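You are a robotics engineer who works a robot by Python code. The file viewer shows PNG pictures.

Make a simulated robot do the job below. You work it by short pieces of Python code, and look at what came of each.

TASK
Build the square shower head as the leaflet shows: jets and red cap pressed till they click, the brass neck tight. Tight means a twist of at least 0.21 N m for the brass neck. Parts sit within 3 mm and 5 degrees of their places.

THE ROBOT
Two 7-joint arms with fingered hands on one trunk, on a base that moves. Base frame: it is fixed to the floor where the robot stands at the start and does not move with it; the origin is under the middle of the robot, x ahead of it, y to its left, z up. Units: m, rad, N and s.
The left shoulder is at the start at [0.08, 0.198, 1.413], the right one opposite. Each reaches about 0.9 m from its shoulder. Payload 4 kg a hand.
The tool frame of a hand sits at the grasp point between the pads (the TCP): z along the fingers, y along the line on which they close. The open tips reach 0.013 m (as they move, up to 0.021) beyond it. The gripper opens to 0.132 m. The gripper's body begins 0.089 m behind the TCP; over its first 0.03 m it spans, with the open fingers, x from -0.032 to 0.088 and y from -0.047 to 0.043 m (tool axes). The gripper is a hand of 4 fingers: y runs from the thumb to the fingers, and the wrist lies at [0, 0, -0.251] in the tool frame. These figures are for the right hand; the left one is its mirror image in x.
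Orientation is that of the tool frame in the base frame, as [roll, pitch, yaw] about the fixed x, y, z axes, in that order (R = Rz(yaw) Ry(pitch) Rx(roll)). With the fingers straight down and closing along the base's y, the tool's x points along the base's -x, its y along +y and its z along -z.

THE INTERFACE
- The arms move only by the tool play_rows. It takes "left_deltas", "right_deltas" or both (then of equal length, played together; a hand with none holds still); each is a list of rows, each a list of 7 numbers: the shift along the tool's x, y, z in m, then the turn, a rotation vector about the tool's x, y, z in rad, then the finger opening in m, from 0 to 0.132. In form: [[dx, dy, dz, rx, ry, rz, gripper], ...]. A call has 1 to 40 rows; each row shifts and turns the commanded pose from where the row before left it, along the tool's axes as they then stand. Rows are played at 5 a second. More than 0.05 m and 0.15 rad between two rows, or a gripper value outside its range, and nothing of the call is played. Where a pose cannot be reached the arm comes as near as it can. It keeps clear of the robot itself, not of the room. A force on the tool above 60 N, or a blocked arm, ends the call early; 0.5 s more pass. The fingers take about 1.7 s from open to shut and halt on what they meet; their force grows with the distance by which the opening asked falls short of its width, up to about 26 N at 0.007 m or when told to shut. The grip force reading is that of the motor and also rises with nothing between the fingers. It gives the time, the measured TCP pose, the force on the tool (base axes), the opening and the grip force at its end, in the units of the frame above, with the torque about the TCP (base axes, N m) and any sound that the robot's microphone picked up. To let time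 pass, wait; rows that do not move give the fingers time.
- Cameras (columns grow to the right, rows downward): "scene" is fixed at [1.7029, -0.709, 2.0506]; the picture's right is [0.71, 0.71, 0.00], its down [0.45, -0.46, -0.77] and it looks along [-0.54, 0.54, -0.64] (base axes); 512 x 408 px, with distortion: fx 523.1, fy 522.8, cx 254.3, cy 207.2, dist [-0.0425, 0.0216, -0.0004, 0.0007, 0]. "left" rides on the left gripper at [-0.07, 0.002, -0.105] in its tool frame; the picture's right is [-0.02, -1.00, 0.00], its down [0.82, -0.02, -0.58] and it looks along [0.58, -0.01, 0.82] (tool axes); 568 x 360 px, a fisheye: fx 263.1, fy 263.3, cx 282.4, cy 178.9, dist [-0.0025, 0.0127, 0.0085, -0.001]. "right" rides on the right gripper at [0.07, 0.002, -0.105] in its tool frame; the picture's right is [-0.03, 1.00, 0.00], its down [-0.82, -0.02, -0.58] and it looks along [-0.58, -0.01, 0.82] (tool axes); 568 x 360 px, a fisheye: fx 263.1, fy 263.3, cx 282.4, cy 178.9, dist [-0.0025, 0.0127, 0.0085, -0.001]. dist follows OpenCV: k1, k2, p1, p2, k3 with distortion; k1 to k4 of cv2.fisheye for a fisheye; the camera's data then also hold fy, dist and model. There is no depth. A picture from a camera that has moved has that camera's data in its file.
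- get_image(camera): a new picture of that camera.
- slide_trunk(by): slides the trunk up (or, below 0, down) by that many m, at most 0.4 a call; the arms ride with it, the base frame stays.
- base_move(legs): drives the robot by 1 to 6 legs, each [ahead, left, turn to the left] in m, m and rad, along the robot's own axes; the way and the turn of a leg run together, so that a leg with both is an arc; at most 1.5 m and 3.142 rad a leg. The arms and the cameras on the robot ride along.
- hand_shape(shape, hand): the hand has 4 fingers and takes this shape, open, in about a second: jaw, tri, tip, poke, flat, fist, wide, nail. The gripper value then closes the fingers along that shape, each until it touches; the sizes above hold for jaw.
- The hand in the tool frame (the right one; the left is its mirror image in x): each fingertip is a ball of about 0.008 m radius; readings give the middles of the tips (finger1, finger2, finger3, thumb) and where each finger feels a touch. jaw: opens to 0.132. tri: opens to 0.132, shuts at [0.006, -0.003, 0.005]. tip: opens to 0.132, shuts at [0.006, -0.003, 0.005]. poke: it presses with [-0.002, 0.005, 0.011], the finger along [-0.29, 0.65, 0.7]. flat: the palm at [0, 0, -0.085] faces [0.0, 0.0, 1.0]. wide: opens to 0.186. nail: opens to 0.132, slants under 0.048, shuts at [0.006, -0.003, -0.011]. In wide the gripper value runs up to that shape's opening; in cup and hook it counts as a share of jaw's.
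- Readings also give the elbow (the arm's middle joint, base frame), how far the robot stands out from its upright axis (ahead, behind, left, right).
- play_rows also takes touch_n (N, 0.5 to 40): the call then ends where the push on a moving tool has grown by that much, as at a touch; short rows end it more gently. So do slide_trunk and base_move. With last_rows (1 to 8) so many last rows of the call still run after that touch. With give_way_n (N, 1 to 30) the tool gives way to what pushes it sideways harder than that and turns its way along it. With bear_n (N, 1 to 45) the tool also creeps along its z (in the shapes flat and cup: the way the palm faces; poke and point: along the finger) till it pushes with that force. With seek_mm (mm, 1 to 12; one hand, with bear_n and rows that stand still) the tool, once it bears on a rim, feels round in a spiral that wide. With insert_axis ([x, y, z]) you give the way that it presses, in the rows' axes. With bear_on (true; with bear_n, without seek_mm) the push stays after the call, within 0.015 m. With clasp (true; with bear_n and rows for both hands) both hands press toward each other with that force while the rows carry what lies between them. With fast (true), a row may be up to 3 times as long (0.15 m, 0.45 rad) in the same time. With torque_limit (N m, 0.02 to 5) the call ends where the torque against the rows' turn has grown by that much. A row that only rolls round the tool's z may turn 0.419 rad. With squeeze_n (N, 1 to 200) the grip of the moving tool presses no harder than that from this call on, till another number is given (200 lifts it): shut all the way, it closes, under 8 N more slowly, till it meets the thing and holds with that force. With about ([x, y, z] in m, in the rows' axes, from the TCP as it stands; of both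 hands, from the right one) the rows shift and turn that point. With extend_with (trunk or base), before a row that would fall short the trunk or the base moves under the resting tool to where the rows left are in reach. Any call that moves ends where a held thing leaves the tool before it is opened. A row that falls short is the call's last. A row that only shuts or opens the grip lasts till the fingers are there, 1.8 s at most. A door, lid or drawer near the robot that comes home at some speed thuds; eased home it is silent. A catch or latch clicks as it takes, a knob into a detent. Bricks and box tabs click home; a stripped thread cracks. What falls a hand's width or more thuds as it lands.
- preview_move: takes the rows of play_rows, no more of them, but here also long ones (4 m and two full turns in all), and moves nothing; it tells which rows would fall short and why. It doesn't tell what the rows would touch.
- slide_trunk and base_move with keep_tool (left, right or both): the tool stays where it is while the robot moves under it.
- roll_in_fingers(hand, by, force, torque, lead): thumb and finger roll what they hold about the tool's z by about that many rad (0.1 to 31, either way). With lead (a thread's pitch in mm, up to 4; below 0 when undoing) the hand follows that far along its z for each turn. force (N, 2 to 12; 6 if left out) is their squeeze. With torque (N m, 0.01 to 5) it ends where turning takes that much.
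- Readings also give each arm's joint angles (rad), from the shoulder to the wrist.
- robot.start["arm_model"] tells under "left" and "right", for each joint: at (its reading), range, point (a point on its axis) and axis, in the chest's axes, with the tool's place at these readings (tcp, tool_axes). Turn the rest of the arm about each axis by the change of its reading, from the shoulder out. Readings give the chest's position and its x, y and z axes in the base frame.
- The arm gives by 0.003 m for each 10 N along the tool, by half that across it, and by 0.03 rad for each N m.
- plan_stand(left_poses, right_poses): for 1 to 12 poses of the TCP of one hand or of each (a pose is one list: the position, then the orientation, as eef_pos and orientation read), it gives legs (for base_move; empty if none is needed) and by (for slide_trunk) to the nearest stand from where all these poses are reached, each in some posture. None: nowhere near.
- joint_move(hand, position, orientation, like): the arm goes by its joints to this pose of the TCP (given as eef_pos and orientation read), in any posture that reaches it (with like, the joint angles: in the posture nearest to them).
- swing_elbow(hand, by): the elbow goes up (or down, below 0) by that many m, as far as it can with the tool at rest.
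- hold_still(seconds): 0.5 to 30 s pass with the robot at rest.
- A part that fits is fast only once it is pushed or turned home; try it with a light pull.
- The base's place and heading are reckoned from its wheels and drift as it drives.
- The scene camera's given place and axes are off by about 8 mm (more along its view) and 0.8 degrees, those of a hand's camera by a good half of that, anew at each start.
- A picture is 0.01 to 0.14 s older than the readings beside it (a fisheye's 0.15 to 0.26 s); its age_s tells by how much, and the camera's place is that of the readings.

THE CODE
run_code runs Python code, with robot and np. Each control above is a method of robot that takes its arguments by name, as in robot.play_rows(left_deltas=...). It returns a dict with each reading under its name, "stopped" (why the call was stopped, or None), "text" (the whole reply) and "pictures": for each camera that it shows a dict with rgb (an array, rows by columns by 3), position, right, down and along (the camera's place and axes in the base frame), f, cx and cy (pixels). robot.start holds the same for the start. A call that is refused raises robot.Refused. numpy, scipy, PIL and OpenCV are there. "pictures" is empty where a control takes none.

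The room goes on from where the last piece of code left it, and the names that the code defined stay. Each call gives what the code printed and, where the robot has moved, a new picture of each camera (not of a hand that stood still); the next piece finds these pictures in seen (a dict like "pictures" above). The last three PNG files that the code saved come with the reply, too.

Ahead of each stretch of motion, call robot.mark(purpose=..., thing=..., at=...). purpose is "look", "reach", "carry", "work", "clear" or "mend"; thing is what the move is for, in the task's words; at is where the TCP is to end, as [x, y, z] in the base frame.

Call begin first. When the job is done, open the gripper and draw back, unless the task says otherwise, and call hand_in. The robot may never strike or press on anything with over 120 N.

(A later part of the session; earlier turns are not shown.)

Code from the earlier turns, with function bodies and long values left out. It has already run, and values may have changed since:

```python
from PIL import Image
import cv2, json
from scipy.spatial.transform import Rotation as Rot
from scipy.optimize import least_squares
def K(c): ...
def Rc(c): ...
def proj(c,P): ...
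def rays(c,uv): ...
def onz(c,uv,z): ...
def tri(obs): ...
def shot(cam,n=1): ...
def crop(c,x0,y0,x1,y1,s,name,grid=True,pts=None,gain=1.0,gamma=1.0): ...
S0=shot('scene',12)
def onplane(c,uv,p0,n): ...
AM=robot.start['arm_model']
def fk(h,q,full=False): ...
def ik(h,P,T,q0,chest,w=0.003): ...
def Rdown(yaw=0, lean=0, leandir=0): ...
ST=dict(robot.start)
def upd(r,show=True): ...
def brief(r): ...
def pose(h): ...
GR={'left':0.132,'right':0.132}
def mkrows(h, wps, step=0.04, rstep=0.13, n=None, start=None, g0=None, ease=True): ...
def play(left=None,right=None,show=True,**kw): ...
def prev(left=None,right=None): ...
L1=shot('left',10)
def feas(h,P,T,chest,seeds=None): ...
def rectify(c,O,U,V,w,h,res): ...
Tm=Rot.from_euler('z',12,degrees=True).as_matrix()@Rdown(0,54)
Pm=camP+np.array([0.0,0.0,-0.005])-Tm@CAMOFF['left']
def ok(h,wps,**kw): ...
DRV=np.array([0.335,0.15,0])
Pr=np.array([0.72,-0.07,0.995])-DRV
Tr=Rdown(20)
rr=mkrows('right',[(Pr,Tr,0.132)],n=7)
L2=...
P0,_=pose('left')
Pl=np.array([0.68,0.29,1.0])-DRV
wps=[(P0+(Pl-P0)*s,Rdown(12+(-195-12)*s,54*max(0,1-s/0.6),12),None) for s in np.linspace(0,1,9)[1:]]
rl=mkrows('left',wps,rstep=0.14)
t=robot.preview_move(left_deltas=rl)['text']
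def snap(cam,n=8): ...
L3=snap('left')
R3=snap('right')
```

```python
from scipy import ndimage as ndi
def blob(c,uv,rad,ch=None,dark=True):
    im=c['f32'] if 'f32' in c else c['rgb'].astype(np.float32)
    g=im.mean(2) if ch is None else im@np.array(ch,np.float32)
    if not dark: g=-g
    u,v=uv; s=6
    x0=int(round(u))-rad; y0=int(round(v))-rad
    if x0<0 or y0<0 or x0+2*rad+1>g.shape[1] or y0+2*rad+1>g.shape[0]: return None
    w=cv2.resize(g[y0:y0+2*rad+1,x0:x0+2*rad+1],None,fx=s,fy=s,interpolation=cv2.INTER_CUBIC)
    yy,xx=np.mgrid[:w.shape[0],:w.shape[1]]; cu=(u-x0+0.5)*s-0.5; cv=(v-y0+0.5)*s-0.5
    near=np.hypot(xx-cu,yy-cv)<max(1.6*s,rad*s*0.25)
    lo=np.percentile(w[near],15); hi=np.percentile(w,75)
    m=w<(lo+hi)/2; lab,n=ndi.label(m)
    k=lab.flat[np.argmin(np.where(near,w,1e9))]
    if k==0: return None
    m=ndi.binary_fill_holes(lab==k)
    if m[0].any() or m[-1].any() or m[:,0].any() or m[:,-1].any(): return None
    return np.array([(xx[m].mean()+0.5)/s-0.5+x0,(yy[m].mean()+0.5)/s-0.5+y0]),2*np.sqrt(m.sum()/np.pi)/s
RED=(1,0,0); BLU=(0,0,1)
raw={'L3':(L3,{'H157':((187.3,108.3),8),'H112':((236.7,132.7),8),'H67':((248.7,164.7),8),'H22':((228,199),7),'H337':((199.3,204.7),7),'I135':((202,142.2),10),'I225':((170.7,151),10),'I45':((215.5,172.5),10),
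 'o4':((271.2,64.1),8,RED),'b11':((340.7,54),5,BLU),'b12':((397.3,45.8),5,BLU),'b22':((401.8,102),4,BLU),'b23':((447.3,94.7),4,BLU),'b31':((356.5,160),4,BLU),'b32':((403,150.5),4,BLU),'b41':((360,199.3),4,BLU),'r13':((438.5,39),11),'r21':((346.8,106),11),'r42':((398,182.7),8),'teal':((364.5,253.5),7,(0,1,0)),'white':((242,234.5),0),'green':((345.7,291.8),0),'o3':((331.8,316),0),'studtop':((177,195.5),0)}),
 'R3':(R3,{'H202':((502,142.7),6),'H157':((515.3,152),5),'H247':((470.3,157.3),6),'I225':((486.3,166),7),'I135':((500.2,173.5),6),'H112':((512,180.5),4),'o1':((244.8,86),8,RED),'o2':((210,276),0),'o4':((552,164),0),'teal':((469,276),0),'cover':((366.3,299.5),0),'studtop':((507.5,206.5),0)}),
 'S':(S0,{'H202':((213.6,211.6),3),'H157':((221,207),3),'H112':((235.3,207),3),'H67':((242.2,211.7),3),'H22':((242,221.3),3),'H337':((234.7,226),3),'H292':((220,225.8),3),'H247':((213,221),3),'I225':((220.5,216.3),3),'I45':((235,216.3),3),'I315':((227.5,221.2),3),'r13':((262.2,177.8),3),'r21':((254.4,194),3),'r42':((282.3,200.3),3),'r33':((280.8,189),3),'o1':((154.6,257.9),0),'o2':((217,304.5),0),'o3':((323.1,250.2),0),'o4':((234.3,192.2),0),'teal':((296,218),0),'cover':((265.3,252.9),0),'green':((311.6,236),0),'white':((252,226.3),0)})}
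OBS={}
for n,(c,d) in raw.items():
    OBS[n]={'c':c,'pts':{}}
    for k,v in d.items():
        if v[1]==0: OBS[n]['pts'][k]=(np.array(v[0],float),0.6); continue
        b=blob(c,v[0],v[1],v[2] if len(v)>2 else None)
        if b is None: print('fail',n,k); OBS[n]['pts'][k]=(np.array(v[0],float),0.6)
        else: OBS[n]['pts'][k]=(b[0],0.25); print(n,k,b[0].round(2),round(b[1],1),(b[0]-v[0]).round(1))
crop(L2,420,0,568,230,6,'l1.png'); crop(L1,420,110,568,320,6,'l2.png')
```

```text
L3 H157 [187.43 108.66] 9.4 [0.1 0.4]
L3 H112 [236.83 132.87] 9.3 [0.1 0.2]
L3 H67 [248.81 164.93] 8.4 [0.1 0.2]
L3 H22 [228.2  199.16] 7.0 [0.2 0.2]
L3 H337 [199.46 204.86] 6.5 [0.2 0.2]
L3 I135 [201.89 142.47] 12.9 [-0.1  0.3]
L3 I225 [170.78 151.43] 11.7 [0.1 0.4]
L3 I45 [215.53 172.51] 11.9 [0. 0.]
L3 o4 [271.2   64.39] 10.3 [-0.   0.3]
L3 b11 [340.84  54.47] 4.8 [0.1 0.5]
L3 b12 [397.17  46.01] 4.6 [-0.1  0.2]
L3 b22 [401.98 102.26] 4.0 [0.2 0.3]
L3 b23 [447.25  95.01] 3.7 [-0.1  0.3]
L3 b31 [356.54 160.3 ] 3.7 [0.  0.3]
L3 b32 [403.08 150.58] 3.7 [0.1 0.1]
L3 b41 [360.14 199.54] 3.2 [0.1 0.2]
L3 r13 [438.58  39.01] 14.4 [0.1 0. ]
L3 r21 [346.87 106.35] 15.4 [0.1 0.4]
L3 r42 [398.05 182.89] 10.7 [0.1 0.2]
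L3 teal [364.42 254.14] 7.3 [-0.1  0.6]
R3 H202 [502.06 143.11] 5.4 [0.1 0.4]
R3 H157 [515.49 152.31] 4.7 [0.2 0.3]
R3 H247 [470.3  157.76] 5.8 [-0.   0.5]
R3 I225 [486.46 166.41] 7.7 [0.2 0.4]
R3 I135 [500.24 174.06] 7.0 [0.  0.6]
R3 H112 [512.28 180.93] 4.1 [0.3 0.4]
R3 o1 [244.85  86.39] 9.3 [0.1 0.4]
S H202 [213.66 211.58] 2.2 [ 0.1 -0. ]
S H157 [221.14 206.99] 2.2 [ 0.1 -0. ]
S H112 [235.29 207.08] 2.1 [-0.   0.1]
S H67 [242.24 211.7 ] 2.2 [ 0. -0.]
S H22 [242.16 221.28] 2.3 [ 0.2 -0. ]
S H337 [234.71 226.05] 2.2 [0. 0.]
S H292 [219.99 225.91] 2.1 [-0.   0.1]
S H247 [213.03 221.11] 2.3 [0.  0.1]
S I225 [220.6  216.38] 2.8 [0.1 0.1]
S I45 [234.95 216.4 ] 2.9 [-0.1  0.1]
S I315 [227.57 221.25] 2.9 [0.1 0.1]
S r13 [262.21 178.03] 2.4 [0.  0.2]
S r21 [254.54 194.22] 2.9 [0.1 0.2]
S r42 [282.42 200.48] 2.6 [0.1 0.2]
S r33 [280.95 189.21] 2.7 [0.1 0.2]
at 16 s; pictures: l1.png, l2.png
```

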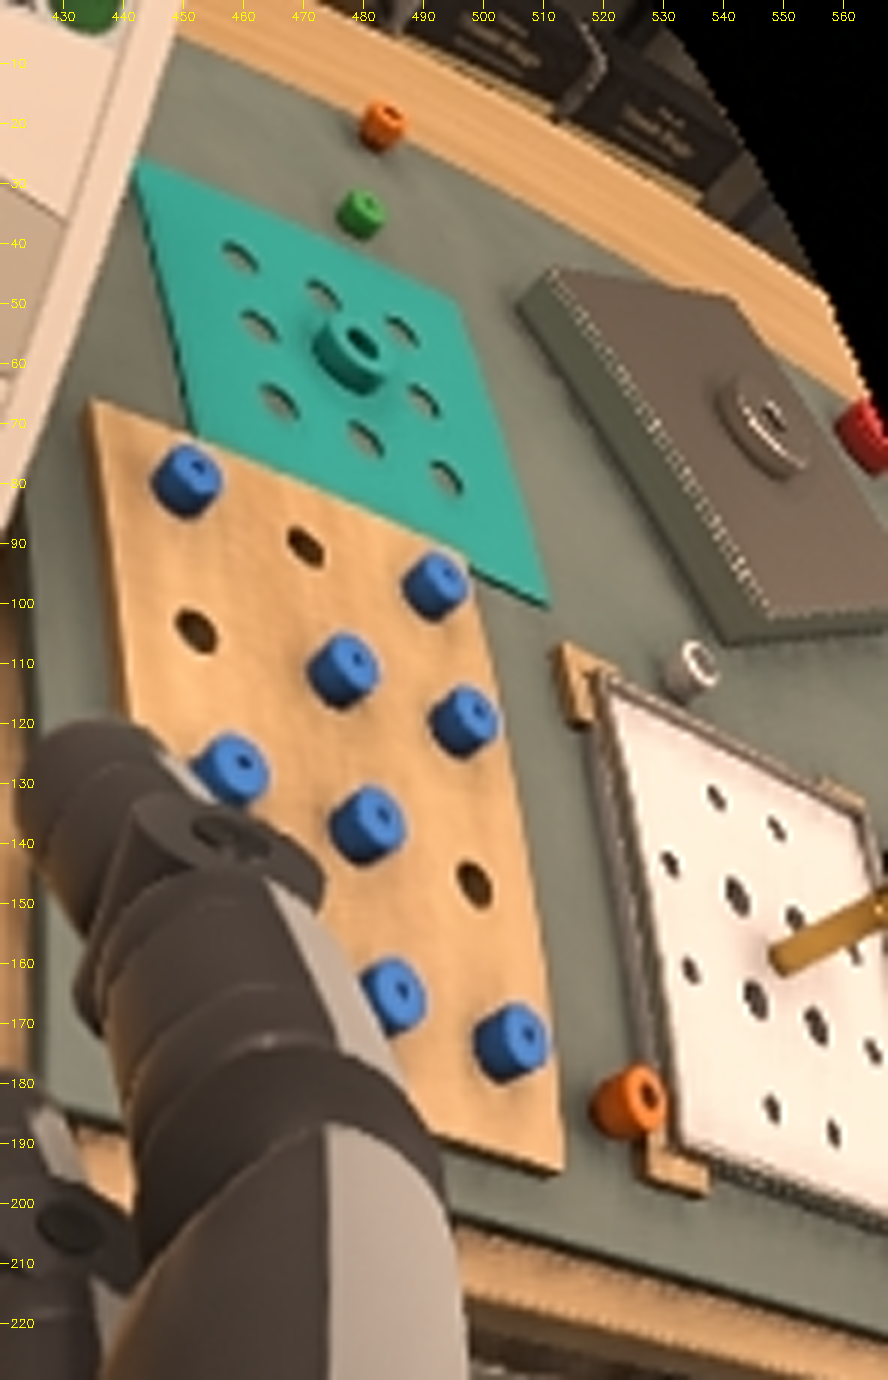

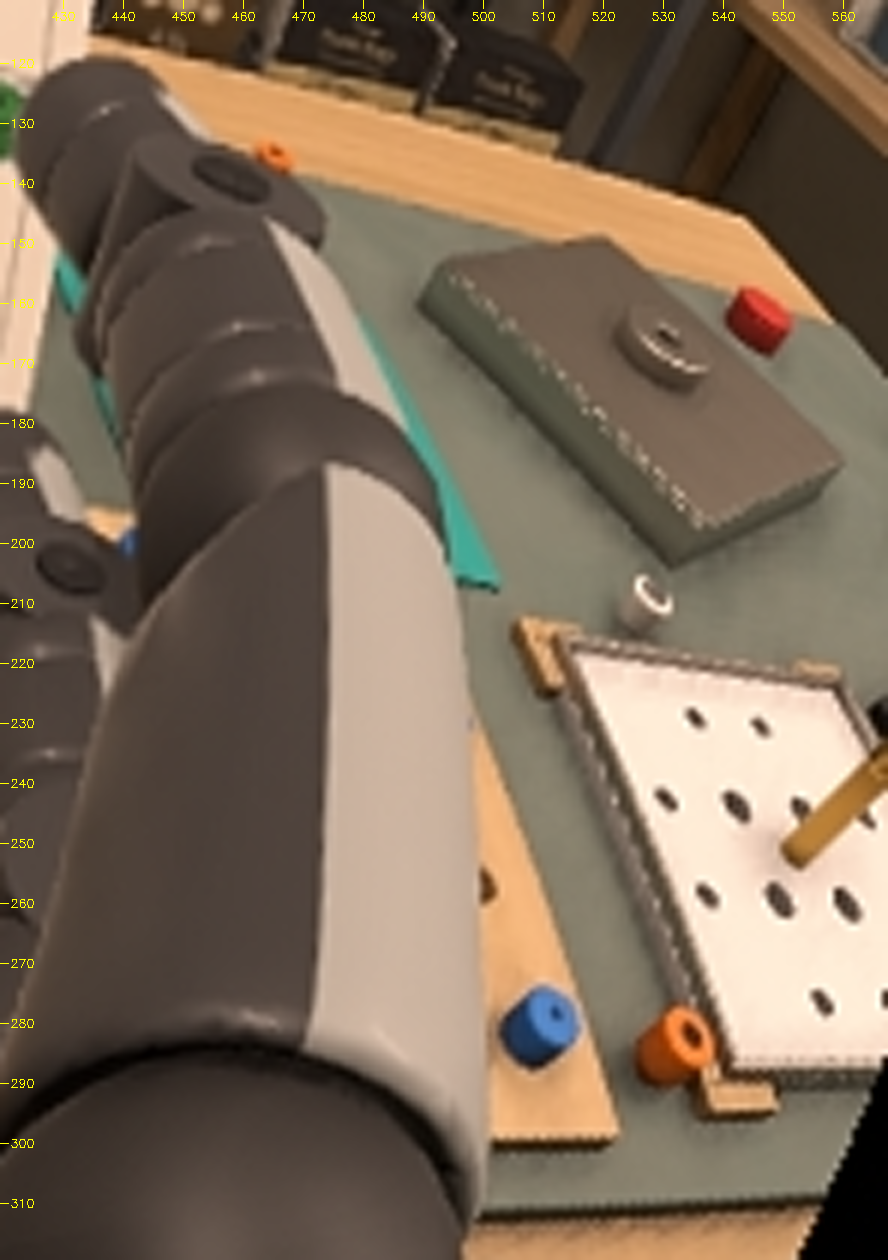

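```python
def addobs(n,c,d,verbose=False):
    o=OBS.setdefault(n,{'c':c,'pts':{}})
    for k,v in d.items():
        if v[1]==0: o['pts'][k]=(np.array(v[0],float),0.6); continue
        b=blob(c,v[0],v[1],v[2] if len(v)>2 else None)
        if b is None: print('fail',n,k)
        else:
            o['pts'][k]=(b[0],0.25)
            if verbose: print(n,k,b[0].round(2),round(b[1],1),(b[0]-v[0]).round(1))
L1['hand']='left';L2['hand']='left'
addobs('L2',L2,{'H22':((538.8,132.3),4),'H337':((549,137.3),4),'H67':((531.2,143.5),4),'H112':((534.5,161.2),4),'I45':((542.4,148.6),5),'I135':((545.5,166),5),'I225':((555.5,170.4),5),'H157':((548.2,184.5),4),'H202':((558.5,188.4),4),'r42':((470.4,90.5),6),'r33':((452.2,104.7),6),'r21':((498.7,147),6),'o4':((527.8,182.3),0),'b11':((507.4,171.3),0),'b12':((486.5,164.6),0),'b22':((482.5,135),0),'b23':((460.3,126.3),0),'b31':((498.4,117.8),0),'b32':((478.7,109.2),0),'b41':((493.8,95),0),'b43':((452.5,77.3),0),'teal':((480,56.6),0),'green':((480.8,33.2),0),'o3':((484.8,17.7),0),'cover':((548.2,68.8),0),'white':((536.2,109.7),0)})
addobs('L1',L1,{'H22':((535.4,229),4),'H337':((546.3,230.4),4),'H67':((530.5,242.6),4),'H112':((537.5,258.6),4),'I45':((542.3,243.7),5),'I135':((549.5,259.5),5),'I225':((560.7,260),5),'H157':((556.5,276.4),4),'o4':((534.8,282),0),'b11':((512.2,278.3),0),'cover':((531,165.5),0),'white':((528.5,208.3),0)})
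OBS['L1']['pre']=True; OBS['L2']['pre']=True
MOUNT={'left':np.zeros(6),'right':np.zeros(6),'scene':np.zeros(6)}
def corr(c,m=None,extra=None):
    if m is None: m=MOUNT[c.get('hand','scene')]
    R=Rc(c); d={k:c[k] for k in c}
    pos=c['position']+R.T@m[:3]; R2=Rot.from_rotvec(m[3:]).as_matrix()@R
    if extra is not None:
        Re=Rot.from_rotvec(extra[3:]).as_matrix(); piv=c.get('P',c['position'])
        pos=piv+Re@(pos-piv)+extra[:3]; R2=R2@Re.T
    d['position']=pos; d['right'],d['down'],d['along']=R2
    return d
HN=['H22','H67','H112','H157','H202','H247','H292','H337']; IN=['I45','I135','I225','I315']
def holes(pl):
    cx,cy,cz,yaw,ri,ro=pl; out={}
    for k in HN:
        a=np.radians(int(k[1:])+0.5)+yaw; out[k]=np.array([cx+ro*np.cos(a),cy+ro*np.sin(a),cz])
    for k in IN:
        a=np.radians(int(k[1:]))+yaw; out[k]=np.array([cx+ri*np.cos(a),cy+ri*np.sin(a),cz])
    return out
PTS={}; PL=np.array([0.70,0.185,0.90,0,0.022,0.045]); EXTRA={}; FIX={}
def ba(verbose=True):
    global PL,DRIFT
    names=sorted({k for o in OBS.values() for k in o['pts'] if k not in HN+IN})
    for k in names:
        if k not in PTS:
            o=[o for o in OBS.values() if k in o['pts']][0]; PTS[k]=onz(corr(o['c']),o['pts'][k][0],0.905)[0]
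    pics=[n for n in OBS if 'hand' in OBS[n]['c']]
    x0=np.r_[MOUNT['left'],MOUNT['right'],MOUNT['scene'],PL,np.zeros(3),np.concatenate([PTS[k] for k in names]),np.concatenate([EXTRA.get(n,np.zeros(6)) for n in pics])]
    def un(x):
        M={'left':x[:6],'right':x[6:12],'scene':x[12:18]}; P=holes(x[18:24]); dr=x[24:27]
        for i,k in enumerate(names): P[k]=x[27+3*i:30+3*i]
        j=27+3*len(names); E={n:x[j+6*i:j+6*i+6] for i,n in enumerate(pics)}
        return M,P,dr,E
    def f(x,rep=False):
        M,P,dr,E=un(x); res=[]
        for n,o in OBS.items():
            c=corr(o['c'],M[o['c'].get('hand','scene')],E.get(n)); ks=list(o['pts']); X=np.array([P[k] for k in ks])
            if o.get('pre') or n=='S':
                if n!='S': X=(X-[0.7,0.2,0])@Rot.from_euler('z',dr[2]).as_matrix().T+[0.7+dr[0],0.2+dr[1],0]
            e=proj(c,X)-np.array([o['pts'][k][0] for k in ks]); s=np.array([o['pts'][k][1] for k in ks])
            if rep: print(n,'rms',np.sqrt((e**2).mean()).round(2),{k:v.round(1).tolist() for k,v in zip(ks,e) if np.abs(v).max()>0.8}, (E[n]*1000).round(1) if n in E else '')
            res.append((e/s[:,None]).ravel())
        for h in('left','right'): res+= [M[h][:3]/0.003,M[h][3:]/0.006]
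        res+=[M['scene'][:3]/0.01,M['scene'][3:]/0.012,dr/np.array([0.005,0.005,0.01])]
        for n in pics: res+=[E[n][:3]/0.0007,E[n][3:]/0.002]
        for grp in ('b','o','r'):
            z=np.array([P[k][2] for k in names if k[0]==grp and k[1].isdigit()]); res.append((z-z.mean())/0.0003)
        res.append(np.array([(P[k][2]-0.91)/0.05 for k in names]))
        for fn in FIX.values(): res.append(np.atleast_1d(fn(M,P)))
        return np.concatenate(res)
    r=least_squares(f,x0,x_scale=0.001,loss='soft_l1',f_scale=2.0)
    M,P,dr,E=un(r.x); MOUNT.update(M); PTS.update(P); EXTRA.update(E); PL=r.x[18:24]; DRIFT=dr
    cov=np.linalg.inv(r.jac.T@r.jac); sd=np.sqrt(np.diag(cov))
    if verbose:
        f(r.x,True)
        for i,h in enumerate(('left','right','scene')): print(h,(M[h]*1000).round(1),'sd',(sd[6*i:6*i+6]*1000).round(1))
        print('plate',PL.round(4),(sd[18:24]*1000).round(1),'drift',dr.round(4))
        print({k:P[k].round(4).tolist() for k in names})
ba()
```

```text
L3 rms 1.18 {'H157': [3.4, 0.1], 'H112': [-3.2, -3.6], 'H67': [0.1, 3.2], 'H22': [3.3, -1.5], 'H337': [-2.8, 0.0]} [ 0.  -0.  -0.  -0.3  0.   0. ]
R3 rms 1.03 {'H202': [-2.7, -0.0], 'H157': [0.3, 1.6], 'H247': [1.6, -1.6], 'H112': [1.0, -2.7]} [-0.  -0.1  0.3  0.5 -0.3 -0. ]
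S rms 0.43 {'H202': [-0.5, 0.9], 'H157': [0.9, -0.1], 'H112': [-1.2, -0.3], 'H22': [0.6, -0.9], 'H337': [-0.8, 0.3], 'H292': [1.3, 0.5]} 
L2 rms 0.56 {'H22': [-1.3, -0.1], 'H337': [0.9, 0.8], 'H67': [0.0, -1.3], 'H112': [0.7, 2.5], 'H157': [-1.2, -0.8], 'H202': [0.8, -0.3]} [ 0.1  0.1  0.1 -1.  -0.6  0.4]
L1 rms 0.77 {'H22': [-1.0, 0.4], 'H337': [1.2, 0.5], 'H67': [-0.3, -1.6], 'H112': [1.5, 2.1], 'H157': [-1.2, -0.7]} [-0.1 -0.  -0.3  0.7  1.4 -0.2]
left [-1.9  3.6  3.   9.1 -1.   0.1] sd [2.  1.4 2.3 2.2 2.4 3.4]
right [-1.9  1.6 -7.8  5.5 -1.6 -2.3] sd [2.5 2.1 2.7 4.2 4.3 3.6]
scene [  5.7  -1.6   7.2  -1.6 -11.2   9. ] sd [7.5 6.5 8.7 3.6 4.2 3.9]
plate [0.7194 0.19   0.8981 0.0168 0.0241 0.054 ] [1.9 1.9 2.3 5.9 0.2 0.3] drift [-0.0012 -0.0055  0.0017]
{'b11': [0.6534, 0.3369, 0.9118], 'b12': [0.6531, 0.3811, 0.9117], 'b22': [0.6993, 0.3816, 0.9117], 'b23': [0.6989, 0.4254, 0.9118], 'b31': [0.7458, 0.3376, 0.9116], 'b32': [0.7454, 0.3817, 0.9117], 'b41': [0.7918, 0.3377, 0.9117], 'b43': [0.791, 0.4259, 0.9117], 'cover': [0.9467, 0.1327, 0.9275], 'green': [0.9822, 0.3111, 0.9038], 'o1': [0.7138, -0.1079, 0.9093], 'o2': [0.9793, -0.0955, 0.9092], 'o3': [1.0527, 0.2822, 0.9093], 'o4': [0.6502, 0.2862, 0.9093], 'r13': [0.6528, 0.4249, 0.8999], 'r21': [0.6993, 0.3371, 0.8999], 'r33': [0.7449, 0.4254, 0.8999], 'r42': [0.7911, 0.3817, 0.8999], 'studtop': [0.7195, 0.1898, 0.9473], 'teal': [0.8899, 0.3405, 0.906], 'white': [0.8172, 0.2068, 0.9052]}
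at 16 s; pictures: none, as the robot has not moved
```

```python
def holes(pl):
    cx,cy,cz,yaw,a,b,c=pl; out={}
    loc={'H22':(b,c),'H67':(c,b),'H112':(-c,b),'H157':(-b,c),'H202':(-b,-c),'H247':(-c,-b),'H292':(c,-b),'H337':(b,-c),'I45':(a,a),'I135':(-a,a),'I225':(-a,-a),'I315':(a,-a)}
    cs,sn=np.cos(yaw),np.sin(yaw)
    return {k:np.array([cx+cs*x-sn*y,cy+sn*x+cs*y,cz]) for k,(x,y) in loc.items()}
PL=np.array([0.7194,0.19,0.898,0.01,0.017,0.051,0.017])
def ba(verbose=True,only=None):
    global PL,DRIFT
    names=sorted({k for o in OBS.values() for k in o['pts'] if k not in HN+IN})
    for k in names:
        if k not in PTS:
            o=[o for o in OBS.values() if k in o['pts']][0]; PTS[k]=onz(corr(o['c']),o['pts'][k][0],0.905)[0]
    pics=[n for n in OBS if 'hand' in OBS[n]['c']]
    x0=np.r_[MOUNT['left'],MOUNT['right'],MOUNT['scene'],PL,np.zeros(3),np.concatenate([PTS[k] for k in names]),np.concatenate([EXTRA.get(n,np.zeros(6)) for n in pics])]
    def un(x):
        M={'left':x[:6],'right':x[6:12],'scene':x[12:18]}; P=holes(x[18:25]); dr=x[25:28]
        for i,k in enumerate(names): P[k]=x[28+3*i:31+3*i]
        j=28+3*len(names); E={n:x[j+6*i:j+6*i+6] for i,n in enumerate(pics)}
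        return M,P,dr,E
    def f(x,rep=False):
        M,P,dr,E=un(x); res=[]
        for n,o in OBS.items():
            c=corr(o['c'],M[o['c'].get('hand','scene')],E.get(n)); ks=list(o['pts']); X=np.array([P[k] for k in ks])
            if o.get('pre'): X=(X-[0.7,0.2,0])@Rot.from_euler('z',dr[2]).as_matrix().T+[0.7+dr[0],0.2+dr[1],0]
            e=proj(c,X)-np.array([o['pts'][k][0] for k in ks]); s=np.array([o['pts'][k][1] for k in ks])
            if rep and (only is None or n in only): print(n,'rms',np.sqrt((e**2).mean()).round(2),{k:v.round(1).tolist() for k,v in zip(ks,e) if np.abs(v).max()>0.8}, (E[n]*1000).round(1) if n in E else '')
            res.append((e/s[:,None]).ravel())
        for h in('left','right'): res+= [M[h][:3]/0.003,M[h][3:]/0.006]
        res+=[M['scene'][:3]/0.01,M['scene'][3:]/0.012,dr/np.array([0.005,0.005,0.01])]
        for n in pics: res+=[E[n][:3]/0.0007,E[n][3:]/0.002]
        for grp in ('b','o','r'):
            z=np.array([P[k][2] for k in names if k[0]==grp and k[1].isdigit()]); res.append((z-z.mean())/0.0003)
        res.append(np.array([(P[k][2]-0.91)/0.05 for k in names]))
        for fn in FIX.values(): res.append(np.atleast_1d(fn(M,P)))
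        return np.concatenate(res)
    r=least_squares(f,x0,x_scale=0.001,loss='soft_l1',f_scale=2.0,max_nfev=30)
    M,P,dr,E=un(r.x); MOUNT.update(M); PTS.update(P); EXTRA.update(E); PL=r.x[18:25]; DRIFT=dr
    cov=np.linalg.inv(r.jac.T@r.jac); sd=np.sqrt(np.diag(cov))
    if verbose:
        f(r.x,True)
        for i,h in enumerate(('left','right','scene')): print(h,(M[h]*1000).round(1),'sd',(sd[6*i:6*i+6]*1000).round(1))
        print('plate',PL.round(4),(sd[18:25]*1000).round(1),'drift',dr.round(4))
        print({k:P[k].round(4).tolist() for k in names})
ba()
def circle3(C,r,n=(0,0,1),N=40):
    n=np.array(n,float); n/=np.linalg.norm(n); a=np.cross(n,[0.3,0.5,0.81]); a/=np.linalg.norm(a); b=np.cross(n,a); t=np.linspace(0,2*np.pi,N,endpoint=False)
    return np.array(C)+r*(np.cos(t)[:,None]*a+np.sin(t)[:,None]*b)
def sph(c,C,r):
    v=C-c['position']; D=np.linalg.norm(v); return proj(c,circle3(C-v/D*r*r/D,r*np.sqrt(1-r*r/D/D),v))
def overlay(c,box,s,name,pts,gain=1,gamma=1):
    x0,y0,x1,y1=box; crop(c,x0,y0,x1,y1,s,name,gain=gain,gamma=gamma); a=np.array(Image.open(name))
    for u,v in pts:
        cv2.circle(a,(int(round((u-x0+0.5)*s-0.5)),int(round((v-y0+0.5)*s-0.5))),1,(0,255,255),-1)
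    Image.fromarray(a).save(name)
TIP={'right':np.array([[0.018,0.074,0.005],[-0.018,0.074,0.005],[-0.018,-0.074,0.005],[0.018,-0.074,0.005]])}; TIP['left']=TIP['right']*[-1,1,1]
for c,nm in ((L3,'l1.png'),(R3,'r1.png')):
    cc=corr(c); pts=np.vstack([sph(cc,c['P']+c['T']@t,0.008) for t in TIP[c['hand']]])
    overlay(c,(100,100,480,230),4,nm,pts,gamma=0.6)
```

```text
L3 rms 0.09 {} [ 0.1 -0.  -0.  -0.1 -0.5  0.3]
R3 rms 0.23 {'o4': [0.1, 0.8]} [-0.  -0.1  0.3  0.2 -0.3 -0.1]
S rms 0.08 {} 
L2 rms 0.19 {} [ 0.1  0.1  0.1 -0.1 -0.9  0.4]
L1 rms 0.13 {} [-0.1 -0.  -0.3  0.6  1.2 -0.3]
left [-1.9  3.4  3.   7.6 -0.5 -1.3] sd [2.  1.3 2.2 2.  2.2 3.1]
right [-1.8  1.6 -8.1  4.3  0.4 -1.4] sd [2.4 2.  2.7 3.9 3.6 3.3]
scene [  3.2  -1.1   7.9  -1.7 -12.5   8.1] sd [7.  6.3 8.6 3.4 3.9 3.6]
plate [0.7188 0.1901 0.8973 0.0038 0.017  0.0511 0.017 ] [1.8 1.9 2.3 3.3 0.1 0.3 0.1] drift [-0.     -0.0058  0.0021]
{'b11': [0.6531, 0.3371, 0.9111], 'b12': [0.6529, 0.3814, 0.9111], 'b22': [0.6992, 0.3818, 0.911], 'b23': [0.6988, 0.4258, 0.9111], 'b31': [0.7457, 0.3377, 0.911], 'b32': [0.7454, 0.3819, 0.911], 'b41': [0.7918, 0.3377, 0.911], 'b43': [0.7913, 0.4259, 0.9111], 'cover': [0.9465, 0.1322, 0.927], 'green': [0.9821, 0.3109, 0.9032], 'o1': [0.7138, -0.1084, 0.9087], 'o2': [0.9794, -0.0961, 0.9087], 'o3': [1.0525, 0.2819, 0.9087], 'o4': [0.6499, 0.2863, 0.9087], 'r13': [0.6526, 0.4253, 0.8992], 'r21': [0.6991, 0.3372, 0.8992], 'r33': [0.7449, 0.4256, 0.8992], 'r42': [0.7911, 0.3818, 0.8992], 'studtop': [0.7193, 0.1896, 0.9465], 'teal': [0.8901, 0.3404, 0.9052], 'white': [0.8168, 0.2067, 0.9046]}
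at 16 s; pictures: l1.png, r1.png
```

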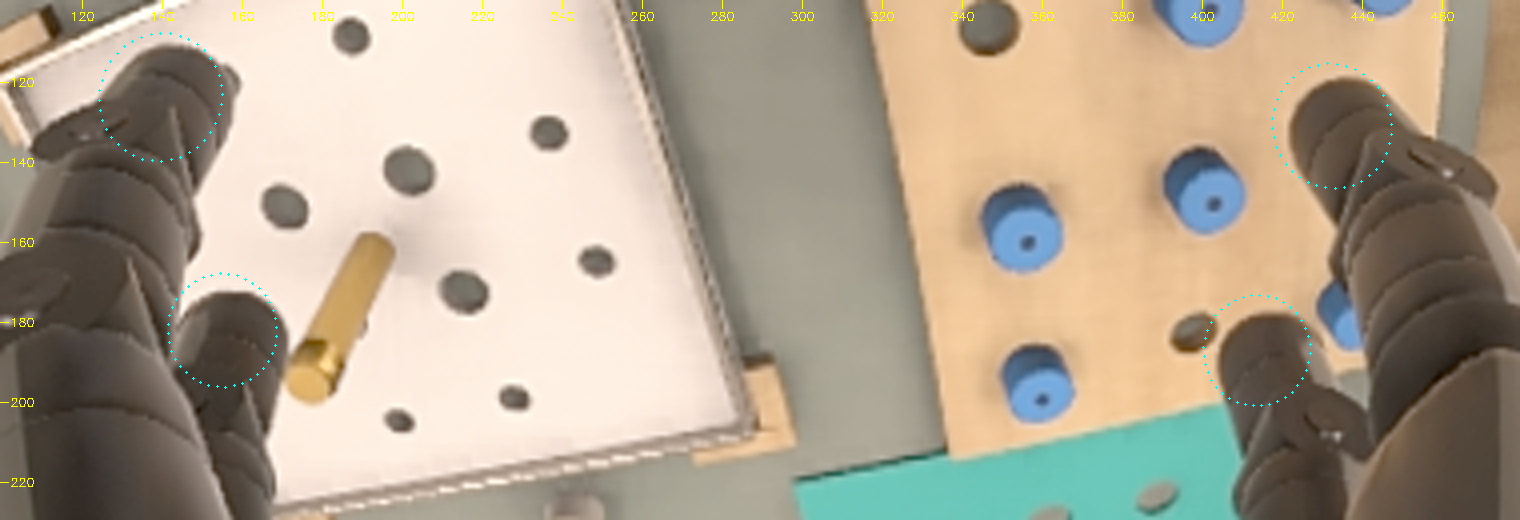

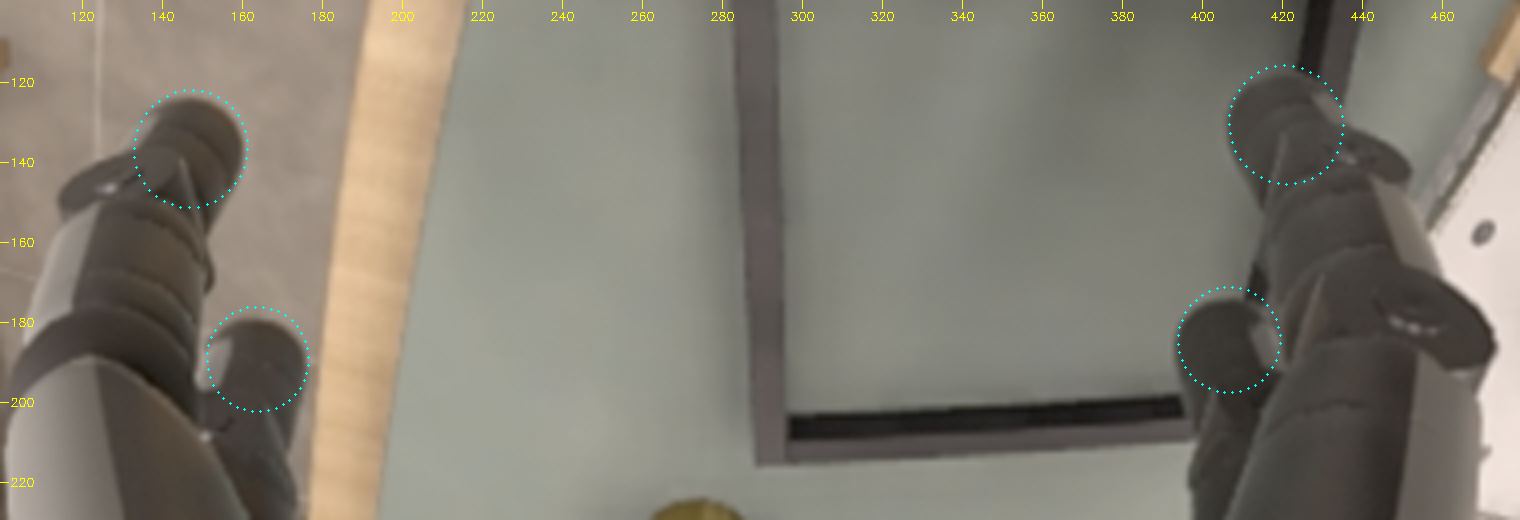

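```python
TIPUV={'right':np.array([(419.5,131.5),(406,186),(163.5,191.5),(146.5,137.5)]),'left':np.array([(143,124.5),(158.3,185),(416.5,190.5),(435.5,133)])}
def tipfix(M,P):
    out=[]
    for c in (L3,R3):
        h=c['hand']; X=c['P']+(TIP[h]+[0,0,-0.0008])@c['T'].T
        out.append(((proj(corr(c,M[h]),X)-TIPUV[h])/1.5).ravel())
    return np.concatenate(out)
FIX['tips']=tipfix; ba(); print(tipfix(MOUNT,None).round(1))
print('gasket',onz(corr(R3,None,EXTRA['R3']),[(282,82.5),(442.5,86.5),(288,216),(293.5,92.5),(433.5,94.5),(296,209.5)],0.902).round(4))
robot.mark(purpose='reach',thing='orange jet',at=[0.714,-0.108,0.912])
r=upd(robot.hand_shape(shape='tip',hand='right')); print(r['right_fingertips'])
rr=mkrows('right',[((0.716,-0.104,0.955),Rdown(120),0.034)])
t=robot.preview_move(right_deltas=rr)['text']; print(len(rr),t)
```

```text
L3 rms 0.09 {} [ 0.2  0.2  0.2  0.2 -0.7  0.5]
R3 rms 0.24 {'o4': [0.1, 0.8]} [-0.2 -0.3  0.2  0.1 -0.4  0. ]
S rms 0.08 {} 
L2 rms 0.19 {} [ 0.   0.  -0.1 -0.1 -0.7  0.2]
L1 rms 0.14 {} [-0.   0.  -0.3  0.9  1.2 -0.3]
left [-3.7  2.8  2.4  7.8 -0.1 -1.2] sd [0.6 0.5 0.7 2.  2.1 2.4]
right [-1.3  1.4 -9.1  3.6  0.4 -1.2] sd [0.8 0.7 0.8 3.6 3.2 2.6]
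scene [  2.9  -2.4  12.2  -1.5 -11.6   7.8] sd [6.6 6.1 6.2 3.4 3.7 3.2]
plate [0.7174 0.1891 0.8985 0.0041 0.0169 0.051  0.017 ] [0.8 0.7 1.  2.7 0.1 0.2 0.1] drift [ 0.0005 -0.0019  0.0018]
{'b11': [0.6519, 0.3357, 0.9122], 'b12': [0.6517, 0.3798, 0.9121], 'b22': [0.6979, 0.3802, 0.912], 'b23': [0.6975, 0.424, 0.9122], 'b31': [0.7442, 0.3362, 0.912], 'b32': [0.7439, 0.3803, 0.9121], 'b41': [0.7902, 0.3363, 0.9121], 'b43': [0.7897, 0.4243, 0.9121], 'cover': [0.9445, 0.1316, 0.9279], 'green': [0.9801, 0.3096, 0.9042], 'o1': [0.7126, -0.1084, 0.9098], 'o2': [0.9773, -0.096, 0.9097], 'o3': [1.0503, 0.2807, 0.9098], 'o4': [0.6487, 0.285, 0.9098], 'r13': [0.6514, 0.4236, 0.9003], 'r21': [0.6978, 0.3358, 0.9003], 'r33': [0.7435, 0.4239, 0.9003], 'r42': [0.7895, 0.3803, 0.9003], 'studtop': [0.7179, 0.1887, 0.9475], 'teal': [0.8882, 0.339, 0.9063], 'white': [0.8152, 0.2057, 0.9057]}
[-0.3  0.7 -0.3 -0.7 -0.1 -1.1  0.   0.1  0.4  0.5 -0.1 -0.1 -0.1 -0.6
  0.1  0.5]
gasket [[ 0.7029 -0.0814  0.902 ]
 [ 0.651   0.0515  0.902 ]
 [ 0.8366 -0.03    0.902 ]
 [ 0.7079 -0.07    0.902 ]
 [ 0.6616  0.0468  0.902 ]
 [ 0.825  -0.0251  0.902 ]]
t 16.7 stopped: None
  left [0.6783, 0.2897, 0.9976] [-3.14, 0.003, -0.27] F [0.4, 0.1, 0.6] M [0.03, -0.02, 0.01] gap 0.1319 gf 0.1
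  right [0.7227, -0.0756, 0.9943] [3.14, 0.002, -2.793] F [-0.6, 0.3, 0.0] M [-0.01, 0.02, 0.01] gap 0.1319 gf 0.1
[[0.0186, 0.0739, 0.0046], [-0.0179, 0.0745, 0.0045], [-0.0178, -0.0738, 0.0045], [0.0184, -0.0734, 0.0047]]
15 every row is in reach
right fingertips at the last pose, as now bent (base frame): [[0.659, -0.155, 0.951], [0.641, -0.124, 0.951], [0.77, -0.05, 0.951], [0.788, -0.081, 0.951]]
at 17 s; pictures: scene
```

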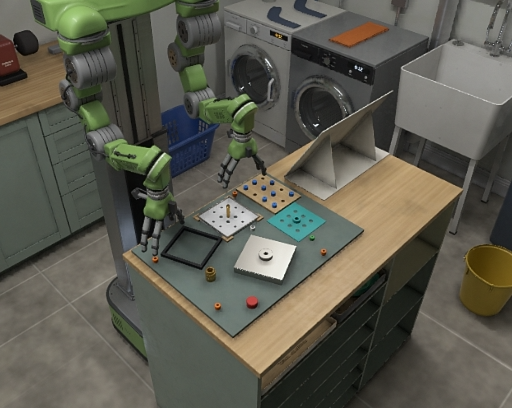

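```python
rr=mkrows('right',[((0.707,-0.1047,0.95),Rdown(120),0.034)])
r=play(right=rr); print(r['right_fingertips'],r['right_joint angles'])
R4=snap('right'); crop(R4,130,40,440,300,5,'r1.png',gamma=0.7)
```

```text
t 19.5 stopped: stopped in row 10 (right hand): the arm was blocked (arm near the robot's body); the commanded pose is now the measured one
  left [0.6782, 0.2898, 0.9976] [-3.14, 0.003, -0.27] F [0.3, 0.0, 0.1] M [0.04, 0.0, 0.0] gap 0.1319 gf 0.0
  right [0.7136, -0.0893, 0.9724] [-3.141, 0.0, -1.883] F [0.1, -1.1, 0.0] M [-0.02, 0.0, -0.01] gap 0.0635 gf 24.1
  > right joints allow a turn about the tool's z of: [4.014, -0.349]
  > stops so far: 1
  > stopped in row 10 (right hand): the arm was blocked (arm near the robot's body); the commanded pose is now the measured one
[[0.0175, 0.0368, 0.0052], [-0.0184, 0.037, 0.0053], [-0.0176, -0.0372, 0.0048], [0.0181, -0.0417, 0.0053]] [0.136, -0.766, 1.285, 1.375, 2.21, 2.429, -0.759]
at 20 s; pictures: scene, right, r1.png
```

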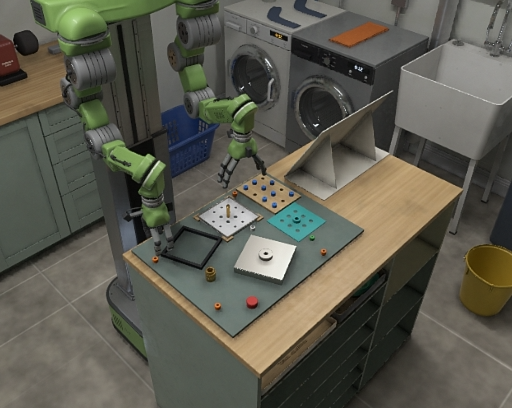

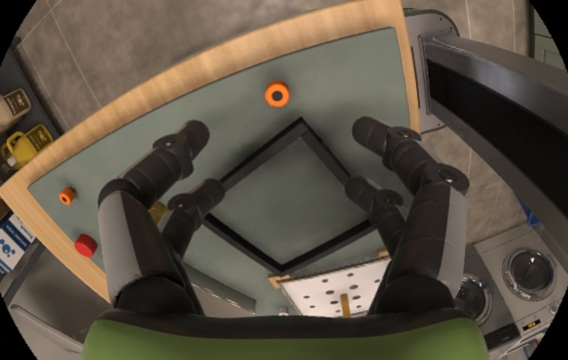

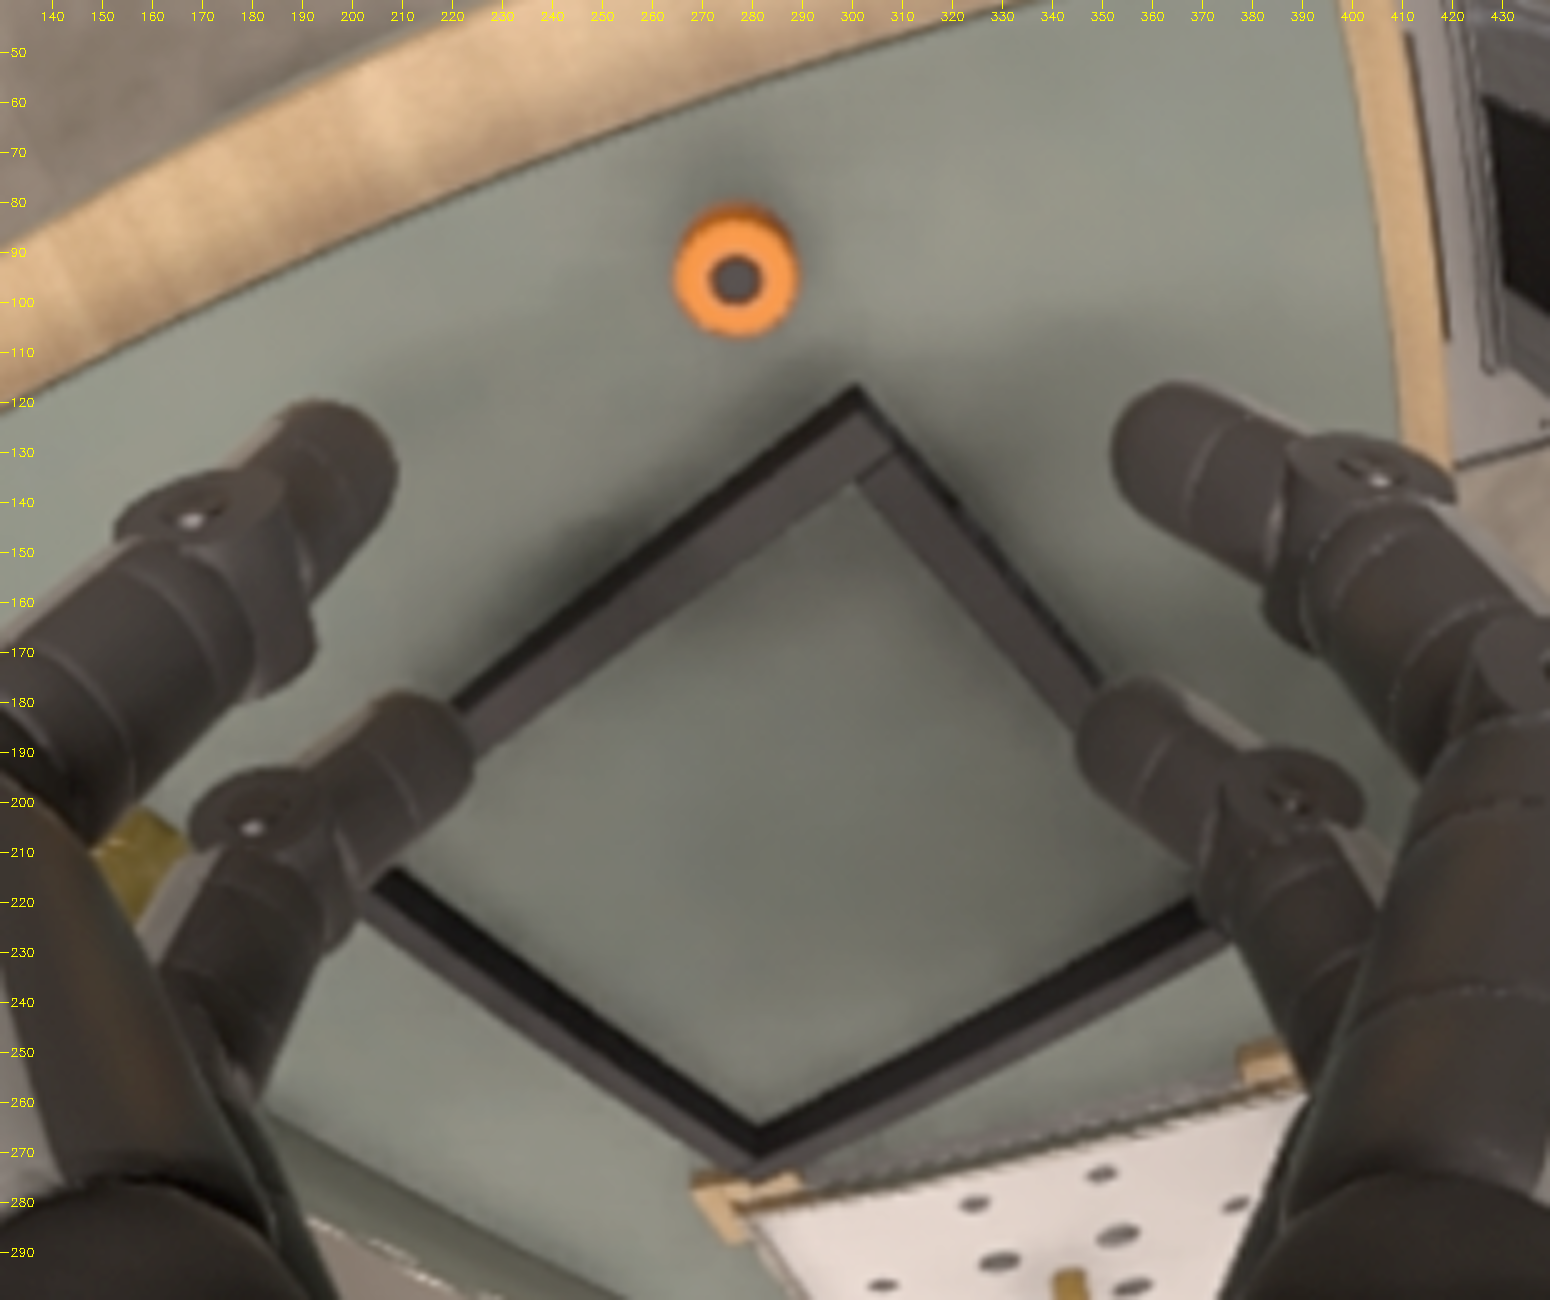

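```python
def chest():
    return np.array(ST['chest position']),np.array(ST['chest axes']).T
def ikq2(h,P,T,q0,q2):
    c,A=chest(); lo,hi=np.array(AM[h]['range']).T
    def f(q):
        p,t=fk(h,q); return np.r_[(A@p+c-P),0.25*Rot.from_matrix(A@t@T.T).as_rotvec(),0.05*(q[1]-q2)]
    r=least_squares(f,np.clip(q0,lo+1e-3,hi-1e-3),bounds=(lo,hi)); return r.x,np.abs(f(r.x)[:6]).max()
q=np.array(ST['right_joint angles']); print(ST['right_elbow'],ST['chest position'])
for nm,(P,T) in (('now',pose('right')),('jet',(np.array([0.70,-0.095,0.911]),Rdown(120)))):
  for q2 in (-0.76,-0.7,-0.6,-0.5,-0.4):
    qq,e=ikq2('right',P,T,q,q2); c,A=chest(); pts=fk('right',qq,True)[2]@A.T+c
    print(nm,qq.round(2),round(e,4),'elbow',pts[3].round(3),'j3',pts[2].round(3))
print(hand_tips:=ST['right_fingertips'], ST['right_shape'])
```

```text
[0.4146, -0.0469, 1.1606] [0.3367, 0.1499, 1.4098]
now [ 0.13 -0.76  1.3   1.35  2.22  2.42 -0.75] 0.0 elbow [ 0.415 -0.048  1.162] j3 [ 0.3   -0.033  1.288]
now [ 0.13 -0.7   1.2   1.43  2.16  2.5  -0.81] 0.0 elbow [ 0.418 -0.049  1.151] j3 [ 0.307 -0.034  1.281]
now [ 0.13 -0.6   1.03  1.55  2.06  2.63 -0.91] 0.0 elbow [ 0.422 -0.049  1.134] j3 [ 0.32  -0.036  1.271]
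now [ 0.13 -0.5   0.87  1.67  1.93  2.77 -1.04] 0.0 elbow [ 0.427 -0.05   1.119] j3 [ 0.334 -0.038  1.262]
now [ 0.13 -0.44  0.77  1.74  1.84  2.86 -1.12] 0.0007 elbow [ 0.43  -0.05   1.111] j3 [ 0.343 -0.039  1.258]
jet [ 0.16 -0.76  1.16  1.34  2.39  2.16 -1.44] 0.0 elbow [ 0.397 -0.046  1.147] j3 [ 0.3   -0.03   1.288]
jet [ 0.16 -0.7   1.05  1.42  2.35  2.22 -1.47] 0.0 elbow [ 0.398 -0.046  1.136] j3 [ 0.307 -0.031  1.281]
jet [ 0.16 -0.6   0.87  1.55  2.29  2.31 -1.53] 0.0 elbow [ 0.4   -0.046  1.119] j3 [ 0.321 -0.033  1.271]
jet [ 0.16 -0.5   0.7   1.68  2.23  2.4  -1.59] 0.0 elbow [ 0.402 -0.046  1.105] j3 [ 0.335 -0.035  1.262]
jet [ 0.16 -0.4   0.52  1.8   2.18  2.48 -1.65] 0.0 elbow [ 0.405 -0.047  1.093] j3 [ 0.35  -0.038  1.255]
[[0.0175, 0.0368, 0.0052], [-0.0184, 0.037, 0.0053], [-0.0176, -0.0372, 0.0048], [0.0181, -0.0417, 0.0053]] tip
at 20 s; pictures: none, as the robot has not moved
```

```python
robot.mark(purpose='reach',thing='orange jet',at=[0.705,-0.095,0.912])
r=upd(robot.swing_elbow(hand='right',by=-0.035)); print(r['right_joint angles'],r['right_elbow'],r['right_fingertips'])
GR['right']=0.062
rr=mkrows('right',[((0.705,-0.096,0.945),Rdown(112),0.030)],rstep=0.12)
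t=robot.preview_move(right_deltas=rr)['text']; print(len(rr),t)
if 'every row is in reach' in t:
    r=play(right=rr); print(r['right_fingertips'],r['right_joint angles'])
    R5=snap('right'); crop(R5,130,40,440,300,5,'r1.png',gamma=0.7)
```

```text
t 20.2 stopped: None
  left [0.6781, 0.2897, 0.9976] [-3.14, 0.003, -0.27] F [-0.4, -0.6, -0.2] M [-0.02, 0.02, -0.02] gap 0.1319 gf 0.1
  right [0.714, -0.0894, 0.9728] [-3.141, 0.0, -1.885] F [0.2, 0.4, 0.2] M [0.03, -0.02, 0.02] gap 0.0644 gf 0.0
  > stops so far: 1
[0.136, -0.754, 1.271, 1.391, 2.19, 2.454, -0.778] [0.4142, -0.0475, 1.1556] [[0.0182, 0.0391, 0.0048], [-0.018, 0.0395, 0.0051], [-0.0183, -0.0397, 0.0051], [0.0184, -0.0399, 0.0048]]
7 every row is in reach
right fingertips at the last pose, as now bent (base frame): [[0.674, -0.127, 0.94], [0.661, -0.093, 0.94], [0.735, -0.063, 0.94], [0.748, -0.097, 0.94]]
t 22.0 stopped: stopped in row 6 (right hand): the arm was blocked (upper arm on the robot's body); the commanded pose is now the measured one
  left [0.6781, 0.2897, 0.9976] [-3.14, 0.003, -0.27] F [-0.3, 0.5, 0.5] M [0.04, -0.02, 0.02] gap 0.1319 gf 0.1
  right [0.7089, -0.0926, 0.957] [3.138, -0.002, -1.499] F [0.3, -0.4, 0.6] M [-0.05, 0.0, 0.02] gap 0.0228 gf 14.9
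  > right joints allow a turn about the tool's z of: [4.538, -0.175]
  > the right upper arm leant on something, up to 62 N
  > hardest press of base, trunk or arm so far: 60 N
  > stops so far: 2
  > stopped in row 6 (right hand): the arm was blocked (upper arm on the robot's body); the commanded pose is now the measured one
[[0.0181, 0.0037, -0.0033], [-0.0176, 0.0054, -0.0031], [-0.0179, -0.0054, -0.0018], [0.0181, -0.0094, 0.0007]] [0.147, -0.768, 1.257, 1.382, 2.238, 2.391, -1.126]
at 22 s; hardest press of base, trunk or arm so far: 60 N; pictures: scene, right, r1.png
```

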